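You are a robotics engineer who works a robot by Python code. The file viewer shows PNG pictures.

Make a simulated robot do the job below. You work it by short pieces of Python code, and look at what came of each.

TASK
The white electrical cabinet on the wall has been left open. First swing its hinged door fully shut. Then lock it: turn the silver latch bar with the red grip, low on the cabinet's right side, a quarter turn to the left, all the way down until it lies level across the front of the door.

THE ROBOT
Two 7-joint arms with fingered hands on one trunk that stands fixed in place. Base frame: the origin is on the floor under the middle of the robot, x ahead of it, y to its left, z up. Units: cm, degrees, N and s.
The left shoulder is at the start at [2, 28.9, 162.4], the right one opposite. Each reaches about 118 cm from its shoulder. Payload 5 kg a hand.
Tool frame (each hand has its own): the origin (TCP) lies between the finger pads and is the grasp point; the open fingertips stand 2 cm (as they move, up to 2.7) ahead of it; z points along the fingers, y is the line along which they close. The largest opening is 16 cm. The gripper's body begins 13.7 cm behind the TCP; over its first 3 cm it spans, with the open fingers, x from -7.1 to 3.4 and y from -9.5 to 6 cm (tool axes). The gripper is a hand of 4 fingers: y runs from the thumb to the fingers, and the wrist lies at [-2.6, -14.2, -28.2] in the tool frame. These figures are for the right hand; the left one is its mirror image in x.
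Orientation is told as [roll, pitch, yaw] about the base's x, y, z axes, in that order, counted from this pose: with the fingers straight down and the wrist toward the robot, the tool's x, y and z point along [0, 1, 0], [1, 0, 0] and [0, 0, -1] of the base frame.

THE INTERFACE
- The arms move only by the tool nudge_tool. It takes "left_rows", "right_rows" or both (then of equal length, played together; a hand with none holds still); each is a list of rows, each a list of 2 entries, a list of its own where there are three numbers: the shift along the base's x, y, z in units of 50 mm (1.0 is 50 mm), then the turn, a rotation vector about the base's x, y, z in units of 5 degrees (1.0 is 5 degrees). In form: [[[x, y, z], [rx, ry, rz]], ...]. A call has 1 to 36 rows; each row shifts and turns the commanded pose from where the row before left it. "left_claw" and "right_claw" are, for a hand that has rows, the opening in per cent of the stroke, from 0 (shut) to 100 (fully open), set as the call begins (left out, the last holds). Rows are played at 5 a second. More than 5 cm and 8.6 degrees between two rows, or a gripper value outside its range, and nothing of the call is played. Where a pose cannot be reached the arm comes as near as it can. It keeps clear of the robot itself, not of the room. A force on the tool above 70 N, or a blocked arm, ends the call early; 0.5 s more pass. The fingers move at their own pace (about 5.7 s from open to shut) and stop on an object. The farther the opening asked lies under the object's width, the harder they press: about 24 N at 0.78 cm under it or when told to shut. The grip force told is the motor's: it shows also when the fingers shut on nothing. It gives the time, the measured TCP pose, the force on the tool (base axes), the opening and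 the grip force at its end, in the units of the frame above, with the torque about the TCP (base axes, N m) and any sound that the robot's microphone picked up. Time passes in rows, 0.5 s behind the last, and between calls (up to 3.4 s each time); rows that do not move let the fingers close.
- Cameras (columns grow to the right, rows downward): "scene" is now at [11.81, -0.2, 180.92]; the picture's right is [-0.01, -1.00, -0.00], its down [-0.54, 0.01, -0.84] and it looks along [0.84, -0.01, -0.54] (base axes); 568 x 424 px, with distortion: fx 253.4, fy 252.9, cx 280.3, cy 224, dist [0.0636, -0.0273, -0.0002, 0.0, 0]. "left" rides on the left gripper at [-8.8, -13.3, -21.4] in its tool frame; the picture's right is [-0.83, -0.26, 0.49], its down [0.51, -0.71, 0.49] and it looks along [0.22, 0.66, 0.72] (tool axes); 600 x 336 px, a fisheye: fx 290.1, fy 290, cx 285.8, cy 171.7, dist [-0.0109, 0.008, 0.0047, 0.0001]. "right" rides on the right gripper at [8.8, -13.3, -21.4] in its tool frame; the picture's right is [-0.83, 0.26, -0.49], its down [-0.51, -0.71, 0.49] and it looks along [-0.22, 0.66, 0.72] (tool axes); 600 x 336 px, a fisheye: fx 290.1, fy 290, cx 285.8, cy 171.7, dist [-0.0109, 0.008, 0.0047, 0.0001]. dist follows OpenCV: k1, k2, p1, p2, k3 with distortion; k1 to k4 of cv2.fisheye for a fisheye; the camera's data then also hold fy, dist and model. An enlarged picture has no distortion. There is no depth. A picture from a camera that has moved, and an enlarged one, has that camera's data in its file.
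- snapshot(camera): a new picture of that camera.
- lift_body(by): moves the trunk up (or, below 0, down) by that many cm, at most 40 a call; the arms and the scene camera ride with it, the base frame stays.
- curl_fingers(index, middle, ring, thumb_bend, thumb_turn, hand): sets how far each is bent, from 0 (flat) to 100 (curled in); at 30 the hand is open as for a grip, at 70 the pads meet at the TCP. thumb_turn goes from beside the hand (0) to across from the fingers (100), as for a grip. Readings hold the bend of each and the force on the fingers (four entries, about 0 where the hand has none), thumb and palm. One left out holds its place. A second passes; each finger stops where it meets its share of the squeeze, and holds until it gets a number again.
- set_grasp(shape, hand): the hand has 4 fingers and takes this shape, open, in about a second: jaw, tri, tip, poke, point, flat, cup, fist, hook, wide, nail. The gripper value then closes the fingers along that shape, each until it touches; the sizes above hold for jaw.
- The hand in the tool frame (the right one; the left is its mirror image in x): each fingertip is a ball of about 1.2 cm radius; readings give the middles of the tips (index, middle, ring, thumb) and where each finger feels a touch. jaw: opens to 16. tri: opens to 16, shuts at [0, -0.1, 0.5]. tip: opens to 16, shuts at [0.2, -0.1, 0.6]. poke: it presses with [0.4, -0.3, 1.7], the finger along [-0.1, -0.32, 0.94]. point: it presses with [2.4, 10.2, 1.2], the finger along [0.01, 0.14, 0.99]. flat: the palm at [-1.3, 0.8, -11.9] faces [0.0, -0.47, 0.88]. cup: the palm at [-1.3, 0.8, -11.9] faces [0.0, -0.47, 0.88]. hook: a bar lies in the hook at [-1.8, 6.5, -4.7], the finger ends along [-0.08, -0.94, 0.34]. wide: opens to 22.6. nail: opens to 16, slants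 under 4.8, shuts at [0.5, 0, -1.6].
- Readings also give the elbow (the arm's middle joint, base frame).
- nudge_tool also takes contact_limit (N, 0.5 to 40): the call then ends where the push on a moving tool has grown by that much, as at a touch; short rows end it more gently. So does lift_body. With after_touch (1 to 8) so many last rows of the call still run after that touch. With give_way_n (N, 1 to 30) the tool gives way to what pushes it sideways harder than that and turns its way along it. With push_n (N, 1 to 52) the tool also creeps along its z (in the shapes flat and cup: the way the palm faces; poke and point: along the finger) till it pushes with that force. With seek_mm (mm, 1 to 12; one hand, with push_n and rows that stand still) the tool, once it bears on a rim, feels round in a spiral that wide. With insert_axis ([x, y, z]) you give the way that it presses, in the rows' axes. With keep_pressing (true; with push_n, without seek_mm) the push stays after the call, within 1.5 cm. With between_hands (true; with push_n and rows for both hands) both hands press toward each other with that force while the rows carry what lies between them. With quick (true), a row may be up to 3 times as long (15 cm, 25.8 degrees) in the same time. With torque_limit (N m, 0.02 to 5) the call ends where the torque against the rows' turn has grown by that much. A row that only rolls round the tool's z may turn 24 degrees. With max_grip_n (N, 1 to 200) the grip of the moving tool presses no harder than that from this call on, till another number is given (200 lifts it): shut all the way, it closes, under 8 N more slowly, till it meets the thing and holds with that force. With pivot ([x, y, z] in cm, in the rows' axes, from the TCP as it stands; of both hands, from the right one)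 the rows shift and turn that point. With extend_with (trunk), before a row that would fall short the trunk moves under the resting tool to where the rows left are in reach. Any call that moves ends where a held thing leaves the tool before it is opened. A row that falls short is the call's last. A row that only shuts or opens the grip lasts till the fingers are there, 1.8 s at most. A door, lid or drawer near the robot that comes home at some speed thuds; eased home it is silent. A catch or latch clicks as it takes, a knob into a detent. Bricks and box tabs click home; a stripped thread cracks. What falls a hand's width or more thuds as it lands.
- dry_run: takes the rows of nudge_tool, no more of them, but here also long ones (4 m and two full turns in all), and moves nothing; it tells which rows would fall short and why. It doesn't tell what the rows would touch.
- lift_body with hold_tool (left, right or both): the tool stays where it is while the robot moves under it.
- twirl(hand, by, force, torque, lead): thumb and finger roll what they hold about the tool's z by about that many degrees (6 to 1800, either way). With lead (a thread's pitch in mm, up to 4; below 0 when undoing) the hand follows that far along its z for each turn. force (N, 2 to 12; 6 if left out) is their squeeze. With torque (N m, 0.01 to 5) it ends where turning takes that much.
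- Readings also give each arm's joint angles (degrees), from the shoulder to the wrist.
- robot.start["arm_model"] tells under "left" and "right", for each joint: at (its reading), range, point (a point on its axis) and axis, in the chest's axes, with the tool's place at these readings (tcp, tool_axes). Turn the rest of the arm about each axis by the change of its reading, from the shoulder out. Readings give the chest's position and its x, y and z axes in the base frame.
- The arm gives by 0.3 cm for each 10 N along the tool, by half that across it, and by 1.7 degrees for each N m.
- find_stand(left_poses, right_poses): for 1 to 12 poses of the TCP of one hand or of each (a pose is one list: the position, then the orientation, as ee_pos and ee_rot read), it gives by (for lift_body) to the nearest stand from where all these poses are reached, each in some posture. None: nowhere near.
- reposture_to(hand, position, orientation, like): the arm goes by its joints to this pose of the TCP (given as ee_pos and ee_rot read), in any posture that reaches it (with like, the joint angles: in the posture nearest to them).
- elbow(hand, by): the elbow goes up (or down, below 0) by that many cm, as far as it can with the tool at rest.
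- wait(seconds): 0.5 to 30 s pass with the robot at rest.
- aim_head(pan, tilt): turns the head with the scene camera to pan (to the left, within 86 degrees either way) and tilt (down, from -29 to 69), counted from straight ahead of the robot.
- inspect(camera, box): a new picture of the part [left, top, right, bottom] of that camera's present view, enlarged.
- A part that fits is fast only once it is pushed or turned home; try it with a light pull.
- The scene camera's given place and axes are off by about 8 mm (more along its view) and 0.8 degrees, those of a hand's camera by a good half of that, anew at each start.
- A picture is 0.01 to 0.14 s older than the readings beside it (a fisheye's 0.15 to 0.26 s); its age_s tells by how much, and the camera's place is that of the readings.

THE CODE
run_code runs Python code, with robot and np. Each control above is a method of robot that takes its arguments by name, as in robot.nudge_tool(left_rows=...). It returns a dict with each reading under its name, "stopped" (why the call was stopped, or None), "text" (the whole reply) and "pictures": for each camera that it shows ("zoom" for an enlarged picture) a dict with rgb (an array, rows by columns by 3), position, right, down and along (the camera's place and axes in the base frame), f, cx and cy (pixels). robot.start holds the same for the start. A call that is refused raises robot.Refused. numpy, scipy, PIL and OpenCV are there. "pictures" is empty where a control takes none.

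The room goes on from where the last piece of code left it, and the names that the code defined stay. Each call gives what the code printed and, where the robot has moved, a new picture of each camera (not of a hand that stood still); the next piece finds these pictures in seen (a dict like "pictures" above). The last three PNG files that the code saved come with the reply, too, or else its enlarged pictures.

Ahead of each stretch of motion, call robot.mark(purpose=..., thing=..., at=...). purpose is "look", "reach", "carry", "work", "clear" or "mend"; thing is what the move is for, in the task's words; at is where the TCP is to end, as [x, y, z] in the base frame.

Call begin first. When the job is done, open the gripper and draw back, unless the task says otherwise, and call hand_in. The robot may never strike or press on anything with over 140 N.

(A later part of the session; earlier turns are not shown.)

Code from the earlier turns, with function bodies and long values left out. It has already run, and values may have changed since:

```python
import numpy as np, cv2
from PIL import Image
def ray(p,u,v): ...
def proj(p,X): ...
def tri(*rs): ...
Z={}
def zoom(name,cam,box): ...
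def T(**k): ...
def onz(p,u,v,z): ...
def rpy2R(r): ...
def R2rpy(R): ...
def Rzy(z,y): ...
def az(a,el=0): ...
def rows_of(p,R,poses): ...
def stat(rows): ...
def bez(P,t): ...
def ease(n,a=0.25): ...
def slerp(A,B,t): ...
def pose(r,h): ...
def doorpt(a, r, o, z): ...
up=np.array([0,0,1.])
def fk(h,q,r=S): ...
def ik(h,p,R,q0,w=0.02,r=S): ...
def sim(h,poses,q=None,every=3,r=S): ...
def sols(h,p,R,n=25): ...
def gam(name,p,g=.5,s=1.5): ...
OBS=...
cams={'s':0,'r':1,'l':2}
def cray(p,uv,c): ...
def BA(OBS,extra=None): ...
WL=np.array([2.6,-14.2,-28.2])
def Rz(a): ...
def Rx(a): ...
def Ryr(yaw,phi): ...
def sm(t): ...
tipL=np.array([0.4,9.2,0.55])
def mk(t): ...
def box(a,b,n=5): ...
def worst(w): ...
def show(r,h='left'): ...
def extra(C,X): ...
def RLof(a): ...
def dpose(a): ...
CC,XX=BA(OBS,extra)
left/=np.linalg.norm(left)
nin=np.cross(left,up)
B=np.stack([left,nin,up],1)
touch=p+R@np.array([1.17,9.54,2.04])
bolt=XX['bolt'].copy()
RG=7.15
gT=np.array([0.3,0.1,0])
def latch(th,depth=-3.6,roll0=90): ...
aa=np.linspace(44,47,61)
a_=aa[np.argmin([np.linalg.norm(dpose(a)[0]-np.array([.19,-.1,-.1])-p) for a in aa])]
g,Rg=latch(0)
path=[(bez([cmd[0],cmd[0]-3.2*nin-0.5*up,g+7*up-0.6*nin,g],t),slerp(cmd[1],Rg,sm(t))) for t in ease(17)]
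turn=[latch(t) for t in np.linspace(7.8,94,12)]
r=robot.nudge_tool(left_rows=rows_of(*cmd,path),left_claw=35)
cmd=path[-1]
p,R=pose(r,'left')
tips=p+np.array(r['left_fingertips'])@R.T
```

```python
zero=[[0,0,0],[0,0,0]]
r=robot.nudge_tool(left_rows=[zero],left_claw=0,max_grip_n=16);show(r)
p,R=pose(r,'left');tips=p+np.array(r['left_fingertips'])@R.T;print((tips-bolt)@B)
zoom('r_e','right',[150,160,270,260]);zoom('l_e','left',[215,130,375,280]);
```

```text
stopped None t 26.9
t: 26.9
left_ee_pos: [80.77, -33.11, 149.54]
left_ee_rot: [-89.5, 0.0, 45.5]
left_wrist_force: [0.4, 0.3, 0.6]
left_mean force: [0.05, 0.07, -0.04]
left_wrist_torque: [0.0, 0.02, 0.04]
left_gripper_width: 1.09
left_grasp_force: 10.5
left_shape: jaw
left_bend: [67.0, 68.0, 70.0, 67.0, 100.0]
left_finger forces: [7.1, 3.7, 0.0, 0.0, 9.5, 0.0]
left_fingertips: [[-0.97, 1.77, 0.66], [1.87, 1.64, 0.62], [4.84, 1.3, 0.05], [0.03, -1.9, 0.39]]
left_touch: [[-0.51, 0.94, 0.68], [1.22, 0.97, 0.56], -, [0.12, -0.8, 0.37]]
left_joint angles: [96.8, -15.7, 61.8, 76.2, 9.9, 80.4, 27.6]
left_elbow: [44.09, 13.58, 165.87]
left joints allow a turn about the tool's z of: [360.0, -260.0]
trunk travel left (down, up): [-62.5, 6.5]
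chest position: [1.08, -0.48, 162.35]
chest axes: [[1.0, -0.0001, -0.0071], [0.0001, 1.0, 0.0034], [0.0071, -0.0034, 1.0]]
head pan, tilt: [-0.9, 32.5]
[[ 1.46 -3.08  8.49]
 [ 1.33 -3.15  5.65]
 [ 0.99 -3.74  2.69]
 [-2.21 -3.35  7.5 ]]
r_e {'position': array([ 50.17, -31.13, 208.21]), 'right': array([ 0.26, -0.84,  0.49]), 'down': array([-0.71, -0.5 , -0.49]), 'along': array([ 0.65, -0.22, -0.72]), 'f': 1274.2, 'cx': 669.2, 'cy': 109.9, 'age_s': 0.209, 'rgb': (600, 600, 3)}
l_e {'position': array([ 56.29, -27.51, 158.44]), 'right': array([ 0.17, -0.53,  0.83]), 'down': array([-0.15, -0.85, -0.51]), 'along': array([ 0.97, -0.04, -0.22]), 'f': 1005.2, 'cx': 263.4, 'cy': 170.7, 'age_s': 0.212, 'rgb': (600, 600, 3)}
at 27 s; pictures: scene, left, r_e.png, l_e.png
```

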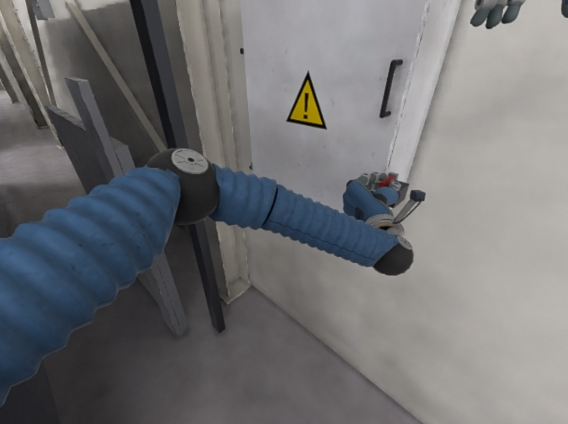

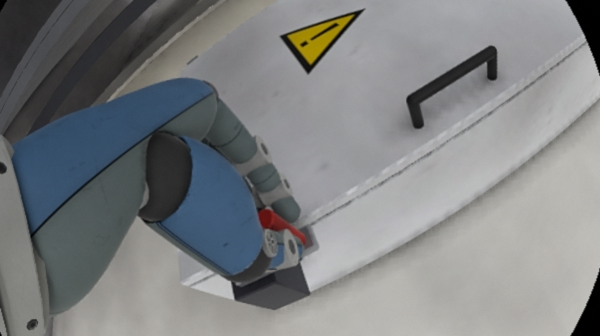

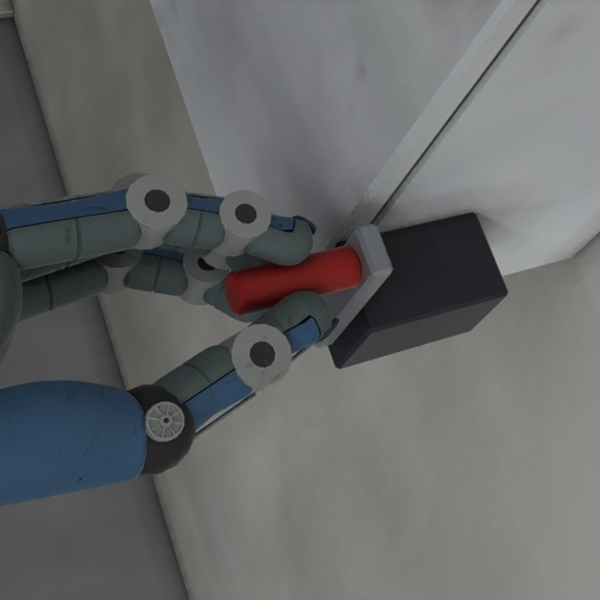

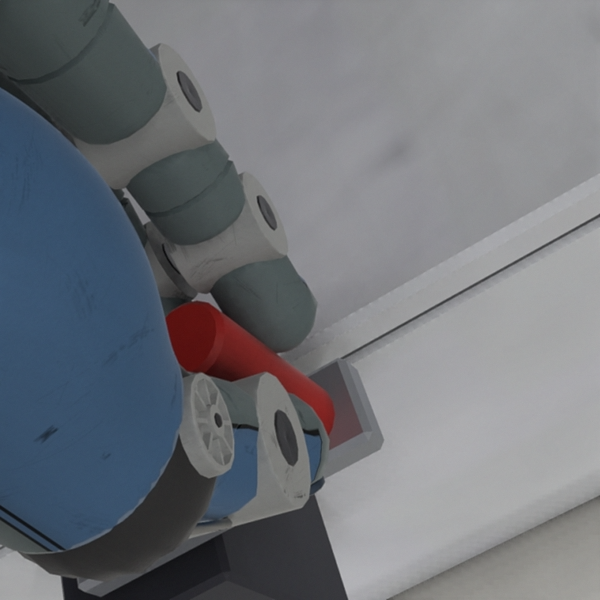

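```python
ths=90*ease(26,.2);path=[latch(t) for t in ths]
rows=rows_of(*cmd,path);print(stat(rows))
robot.mark(purpose='work',thing='silver latch bar with the red grip',at=path[-1][0].round(1).tolist())
r=robot.nudge_tool(left_rows=rows,contact_limit=22);show(r);cmd=path[-1];print(cmd[0])
p,R=pose(r,'left');tips=p+np.array(r['left_fingertips'])@R.T;print((tips-bolt)@B)
zoom('r_e','right',[150,160,270,260]);zoom('l_e','left',[215,130,375,300]);zoom('s_e','scene',[340,160,420,225]);
```

```text
(26, np.float64(0.56), np.float64(4.33))
stopped None t 32.8
t: 32.8
left_ee_pos: [86.38, -27.61, 142.51]
left_ee_rot: [-80.1, 90.0, 55.3]
left_wrist_force: [1.5, 1.8, 3.7]
left_wrist_torque: [-0.03, -0.06, -0.04]
left_gripper_width: 1.05
left_grasp_force: 15.9
left_shape: jaw
left_bend: [68.0, 69.0, 70.0, 67.0, 100.0]
left_finger forces: [9.3, 3.9, 0.1, 0.0, 14.2, 0.1]
left_fingertips: [[-1.03, 1.71, 0.58], [1.98, 1.49, 0.6], [4.81, 1.23, 0.09], [0.03, -1.9, 0.39]]
left_touch: [[-0.47, 0.93, 0.55], [1.15, 0.84, 0.52], -, [0.27, -0.9, 0.38]]
left_joint angles: [82.1, 3.8, 94.9, 75.1, 51.4, 45.9, 37.9]
left_elbow: [46.62, 28.52, 156.37]
left joints allow a turn about the tool's z of: [350.0, -160.0]
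trunk travel left (down, up): [-62.5, 6.5]
chest position: [1.13, -0.33, 162.06]
chest axes: [[1.0, 0.0001, -0.0075], [-0.0001, 1.0, 0.0017], [0.0075, -0.0017, 1.0]]
head pan, tilt: [-0.9, 32.5]
[ 86.33 -27.69 142.11]
[[ 8.57 -3.04 -1.21]
 [ 5.56 -3.02 -0.99]
 [ 2.73 -3.53 -0.73]
 [ 7.51 -3.23  2.4 ]]
r_e {'position': array([ 50.28, -30.98, 208.12]), 'right': array([ 0.26, -0.83,  0.48]), 'down': array([-0.71, -0.51, -0.49]), 'along': array([ 0.65, -0.22, -0.72]), 'f': 1274.2, 'cx': 669.2, 'cy': 109.9, 'age_s': 0.213, 'rgb': (600, 600, 3)}
l_e {'position': array([ 77.36,  -6.33, 155.72]), 'right': array([0.93, 0.25, 0.26]), 'down': array([-0.01, -0.7 ,  0.71]), 'along': array([ 0.36, -0.66, -0.66]), 'f': 934.6, 'cx': 265.2, 'cy': 139.7, 'age_s': 0.216, 'rgb': (600, 600, 3)}
s_e {'position': array([ 12.17,  -0.46, 180.72]), 'right': array([-0.01, -1.  , -0.  ]), 'down': array([-0.54,  0.01, -0.84]), 'along': array([ 0.84, -0.01, -0.54]), 'f': 1651.0, 'cx': -356.9, 'cy': 414.6, 'age_s': 0.035, 'rgb': (421, 568, 3)}
at 33 s; pictures: scene, left, r_e.png, l_e.png, s_e.png
```

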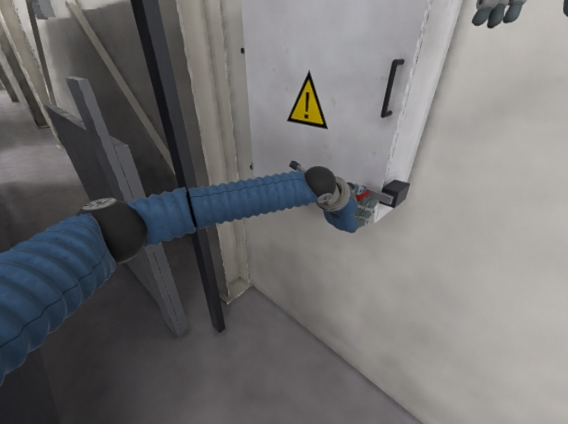

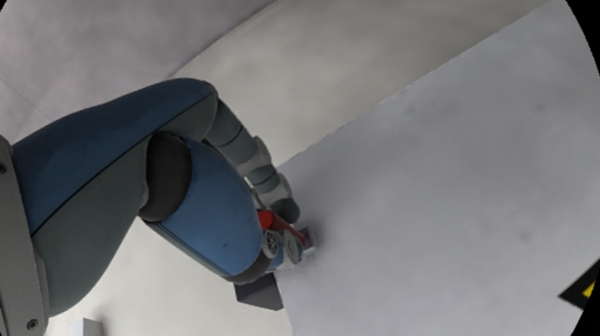

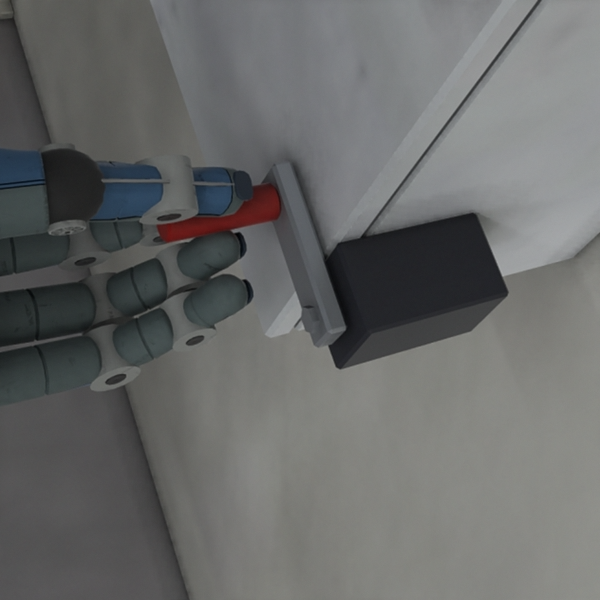

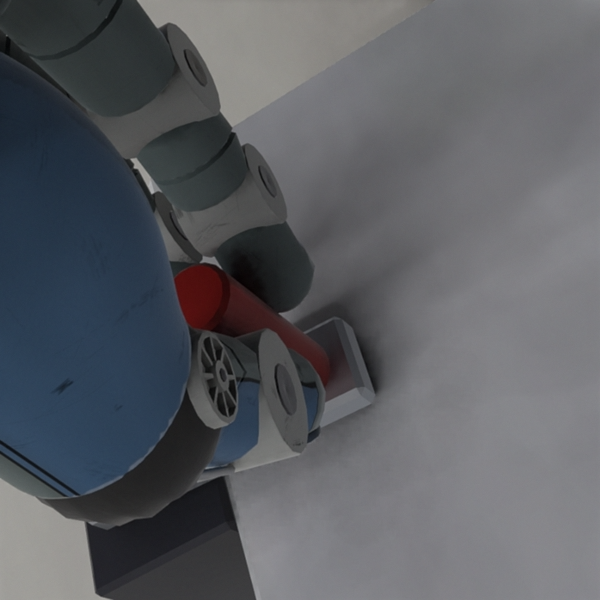

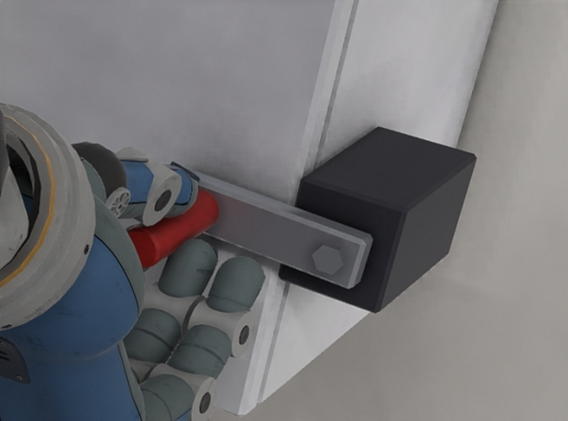

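```python
def onpl(pn,uv,dep):
    o,d=cray(Z[pn],uv,CC[cams[pn[0]]]);t=(dep-(o-bolt)@nin)/(d@nin);return (o+t*d-bolt)@B
def ang(pn,a,b,dep):
    A,Bb=onpl(pn,a,dep),onpl(pn,b,dep);v=A-Bb;return A,Bb,round(np.degrees(np.arctan2(v[0],v[2])),1)
print('lower',ang('s_e',(208,233),(345,288),.4))
print('upper back',ang('s_e',(197,172),(371,234),1.4))
print('block top',ang('s_e',(302,179),(404,212),1.7))
print('block bottom',ang('s_e',(281,277),(377,313),1.7))
print('grip base r',onpl('r_e',(272,202),.3),'bolt',onpl('s_e',(327,261),0))
zoom('s_e2','scene',[362,180,402,210]);im=Image.open('s_e2.png');im.resize((im.width*2,im.height*2),Image.LANCZOS).save('s_e2.png')
```

```text
lower (array([ 6.51,  0.4 , -1.05]), array([-1.08,  0.4 , -1.44]), np.float64(87.0))
upper back (array([8.21, 1.4 , 1.59]), array([-1.3 ,  1.4 ,  1.31]), np.float64(88.3))
block top (array([2.8 , 1.7 , 2.86]), array([-2.45,  1.7 ,  2.81]), np.float64(89.5))
block bottom (array([ 2.67,  1.7 , -2.76]), array([-2.52,  1.7 , -2.87]), np.float64(88.8))
grip base r [ 7.44  0.3  -0.57] bolt [-0.01 -0.   -0.14]
s_e2 {'position': array([ 12.17,  -0.46, 180.72]), 'right': array([-0.01, -1.  , -0.  ]), 'down': array([-0.54,  0.01, -0.84]), 'along': array([ 0.84, -0.01, -0.54]), 'f': 3571.0, 'cx': -1133.5, 'cy': 616.3, 'age_s': 0.035, 'rgb': (421, 568, 3)}
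at 33 s; pictures: s_e2.png
```

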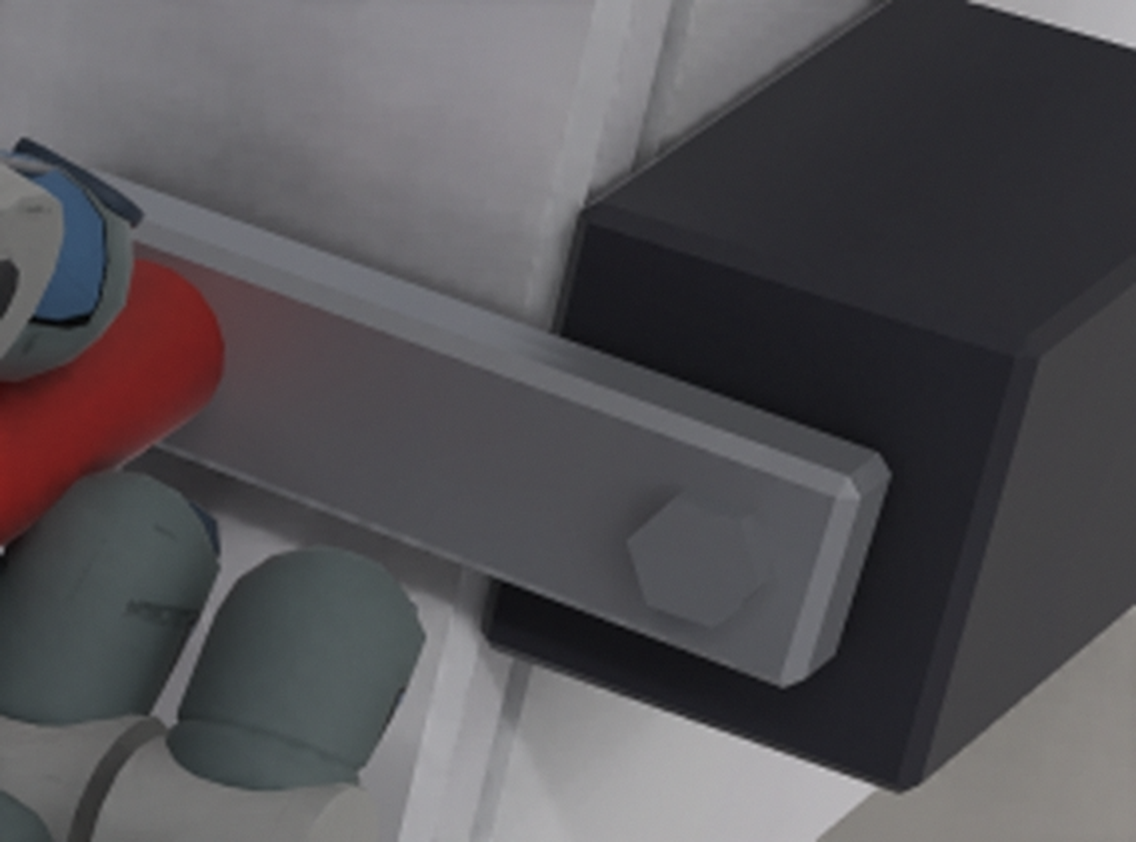

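```python
print(ang('s_e2',(80,221.5),(391,343),.4)[2],ang('s_e2',(55,85),(439,226),1.4)[2],ang('s_e2',(298,112),(507,178.5),1.7)[2],ang('s_e2',(246,324),(450,396),1.7)[2])
path=[latch(t) for t in (91,92,93,94,94.5)]
r=robot.nudge_tool(left_rows=rows_of(*cmd,path),contact_limit=8);show(r);cmd=path[-1];print(cmd[0])
p,R=pose(r,'left');tips=p+np.array(r['left_fingertips'])@R.T;print((tips-bolt)@B)
zoom('s_e2','scene',[362,180,402,210]);im=Image.open('s_e2.png');im.resize((im.width*2,im.height*2),Image.LANCZOS).save('s_e2.png')
```

```text
87.6 87.7 89.8 90.1
stopped None t 34.2
t: 34.2
left_ee_pos: [86.34, -27.62, 142.07]
left_ee_rot: [91.9, 85.3, -132.5]
left_wrist_force: [1.3, 3.5, 9.4]
left_wrist_torque: [-0.02, -0.05, 0.02]
left_gripper_width: 0.86
left_grasp_force: 16.0
left_shape: jaw
left_bend: [68.0, 69.0, 70.0, 67.0, 100.0]
left_finger forces: [7.5, 3.1, 0.1, 0.1, 17.4, 0.0]
left_fingertips: [[-1.08, 1.57, 0.61], [1.98, 1.49, 0.6], [4.81, 1.23, 0.09], [0.06, -2.01, 0.49]]
left_touch: [[-0.44, 0.76, 0.56], [1.23, 0.72, 0.61], -, [0.19, -0.86, 0.48]]
left_joint angles: [81.0, 4.3, 96.2, 74.4, 54.8, 44.0, 37.4]
left_elbow: [46.54, 28.68, 155.57]
left joints allow a turn about the tool's z of: [360.0, -150.0]
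trunk travel left (down, up): [-62.5, 6.5]
chest position: [1.14, -0.24, 162.14]
chest axes: [[1.0, 0.0001, -0.007], [-0.0001, 1.0, 0.0014], [0.007, -0.0014, 1.0]]
head pan, tilt: [-0.9, 32.5]
[ 86.32 -27.7  141.53]
[[ 8.46 -3.03 -1.59]
 [ 5.42 -3.03 -1.26]
 [ 2.61 -3.53 -0.77]
 [ 7.61 -3.15  2.07]]
s_e2 {'position': array([ 12.07,  -0.41, 180.74]), 'right': array([-0.01, -1.  , -0.  ]), 'down': array([-0.54,  0.01, -0.84]), 'along': array([ 0.84, -0.01, -0.54]), 'f': 3571.0, 'cx': -1133.5, 'cy': 616.3, 'age_s': 0.042, 'rgb': (421, 568, 3)}
at 34 s; pictures: scene, left, s_e2.png
```

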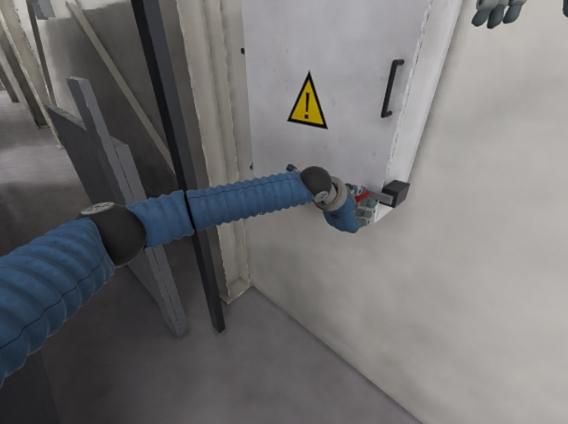

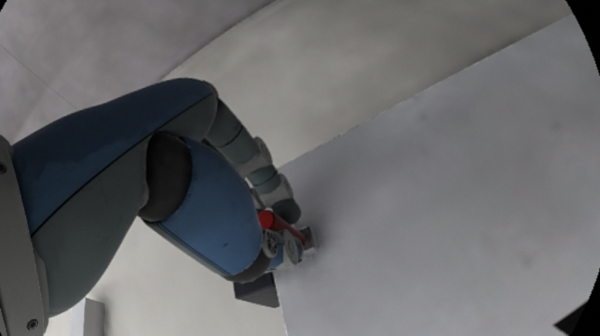

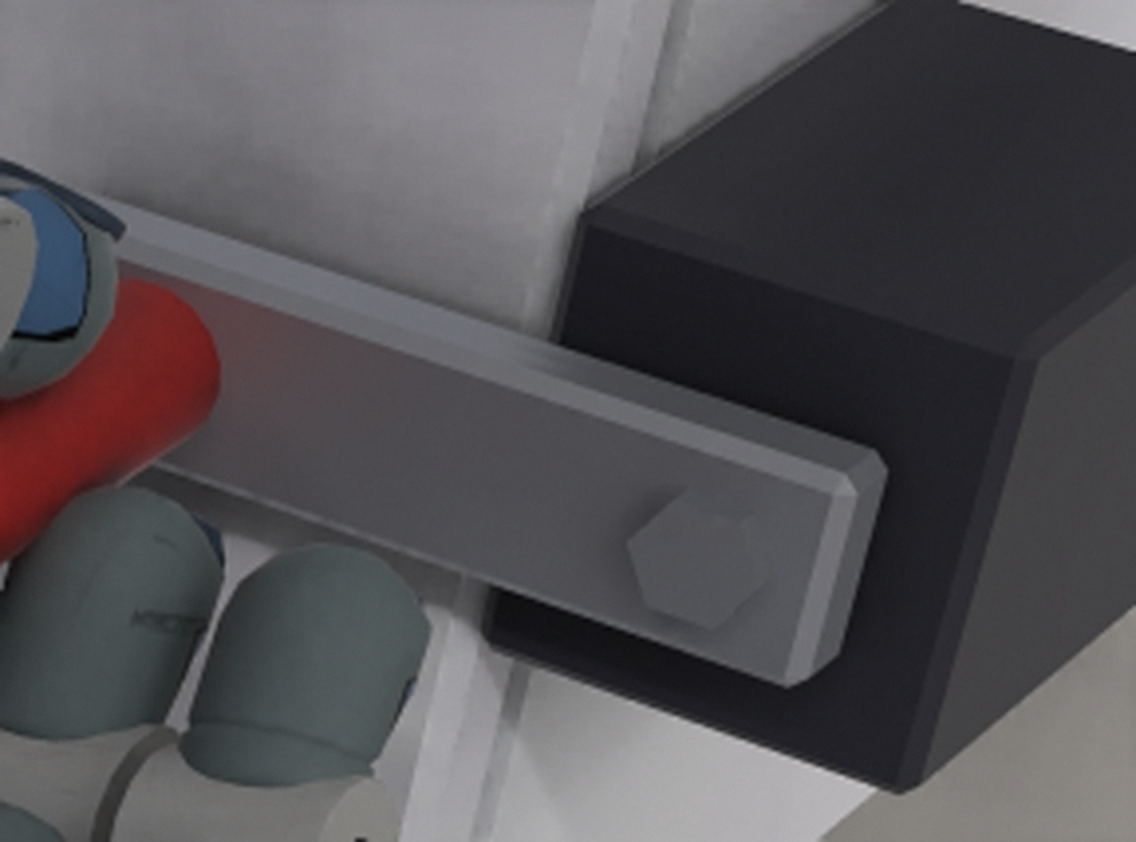

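```python
a1=ang('s_e2',(79,231.5),(393,342.5),.4)[2];a2=ang('s_e2',(53,98),(438,224.5),1.4)[2];print(a1,a2)
if min(a1,a2)>89:
    end=cmd[0]-15*nin
    path=[cmd]*6+[(cmd[0]-15*nin*t,cmd[1]) for t in ease(11,.3)]
    print('elbow-wall worst',worst(end+cmd[1]@WL))
    robot.mark(purpose='clear',thing='red grip of the latch bar',at=end.round(1).tolist())
    r=robot.nudge_tool(left_rows=rows_of(*cmd,path),left_claw=65);show(r);cmd=path[-1]
    zoom('r_e','right',[150,160,270,260]);zoom('s_e','scene',[340,160,420,225]);zoom('r_k4','right',[0,0,300,336]);
```

```text
89.7 89.9
elbow-wall worst 39.28695434115575
stopped None t 40.3
t: 40.3
left_ee_pos: [75.45, -17.04, 141.75]
left_ee_rot: [89.1, 85.2, -135.8]
left_wrist_force: [-0.1, 0.2, 1.2]
left_wrist_torque: [0.01, 0.0, -0.02]
left_gripper_width: 10.34
left_grasp_force: 0.1
left_shape: jaw
left_bend: [44.0, 44.0, 44.0, 44.0, 99.0]
left_finger forces: [0.0, 0.0, 0.1, 0.0, 0.1, 0.1]
left_fingertips: [[-1.12, 6.43, 0.72], [2.04, 6.4, 0.57], [4.74, 6.5, 0.12], [0.03, -6.56, 0.48]]
left_joint angles: [78.5, 21.6, 96.4, 104.4, 45.7, 51.8, 50.1]
left_elbow: [44.11, 42.36, 153.79]
left joints allow a turn about the tool's z of: [360.0, -160.0]
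trunk travel left (down, up): [-62.3, 6.7]
chest position: [1.03, -0.18, 162.06]
chest axes: [[1.0, 0.0, -0.0071], [0.0, 1.0, 0.0012], [0.0071, -0.0012, 1.0]]
head pan, tilt: [-0.9, 32.5]
r_e {'position': array([ 50.45, -31.13, 208.2 ]), 'right': array([ 0.26, -0.84,  0.48]), 'down': array([-0.71, -0.51, -0.49]), 'along': array([ 0.65, -0.22, -0.72]), 'f': 1274.2, 'cx': 669.2, 'cy': 109.9, 'age_s': 0.22, 'rgb': (600, 600, 3)}
s_e {'position': array([ 12.1 ,  -0.37, 180.66]), 'right': array([-0.02, -1.  , -0.  ]), 'down': array([-0.54,  0.01, -0.84]), 'along': array([ 0.84, -0.01, -0.54]), 'f': 1651.0, 'cx': -356.9, 'cy': 414.6, 'age_s': 0.043, 'rgb': (421, 568, 3)}
r_k4 {'position': array([ 50.45, -31.13, 208.2 ]), 'right': array([ 0.26, -0.84,  0.48]), 'down': array([-0.71, -0.51, -0.49]), 'along': array([ 0.65, -0.22, -0.72]), 'f': 139.9, 'cx': 299.8, 'cy': 299.8, 'age_s': 0.22, 'rgb': (600, 600, 3)}
at 40 s; pictures: scene, left, r_e.png, s_e.png, r_k4.png
```

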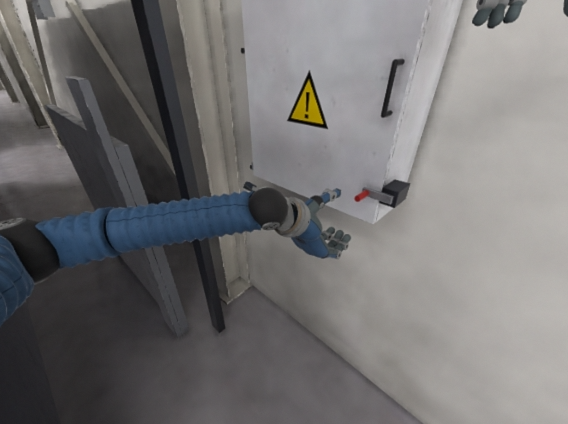

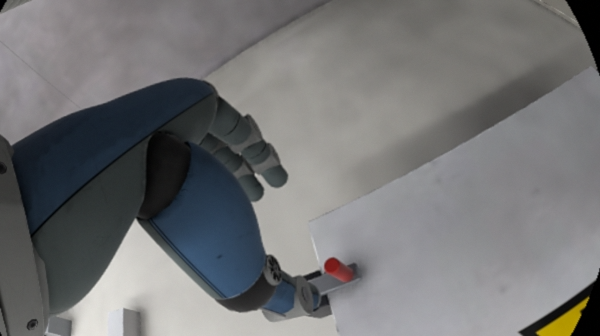

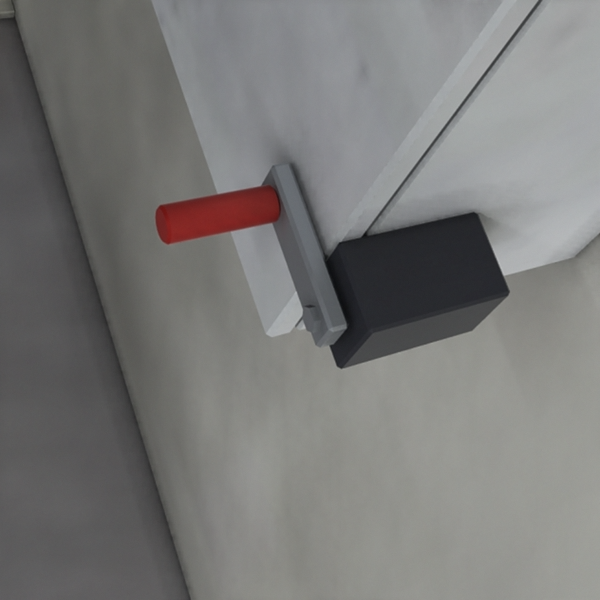

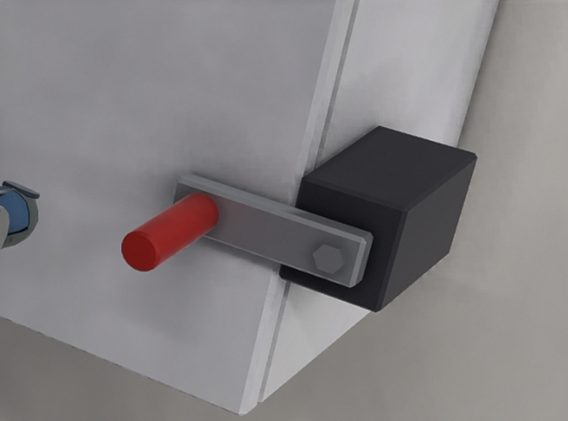

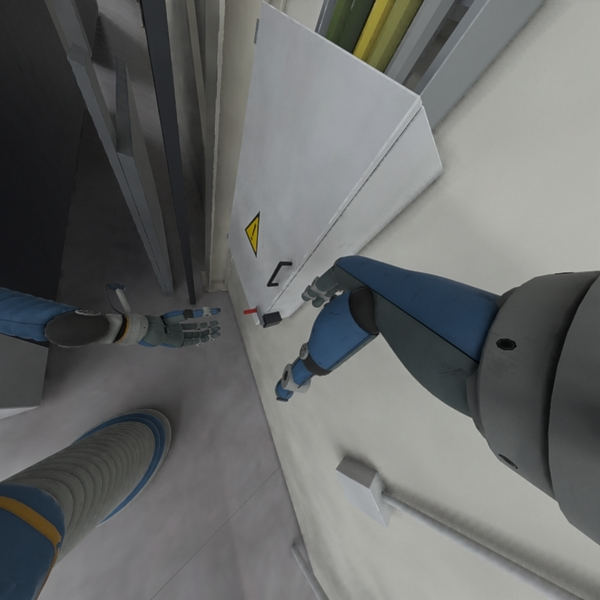

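```python
print(ang('s_e',(207,236),(347,287),.4)[2],ang('s_e',(190,173),(371,233),1.4)[2])
X,e=tri(cray(Z['s_e'],(140,252),CC[0]),cray(Z['r_e'],(163,225),CC[1]));v=(X-bolt)@B;print(v,e,np.degrees(np.arctan2(v[0],v[2])))
```

```text
89.1 89.7
[ 7.26 -5.8  -0.1 ] [0.04, 0.04] 90.79732477555142
at 40 s; pictures: none, as the robot has not moved
```

Request:
hand_in()

```text
Handed in.
```

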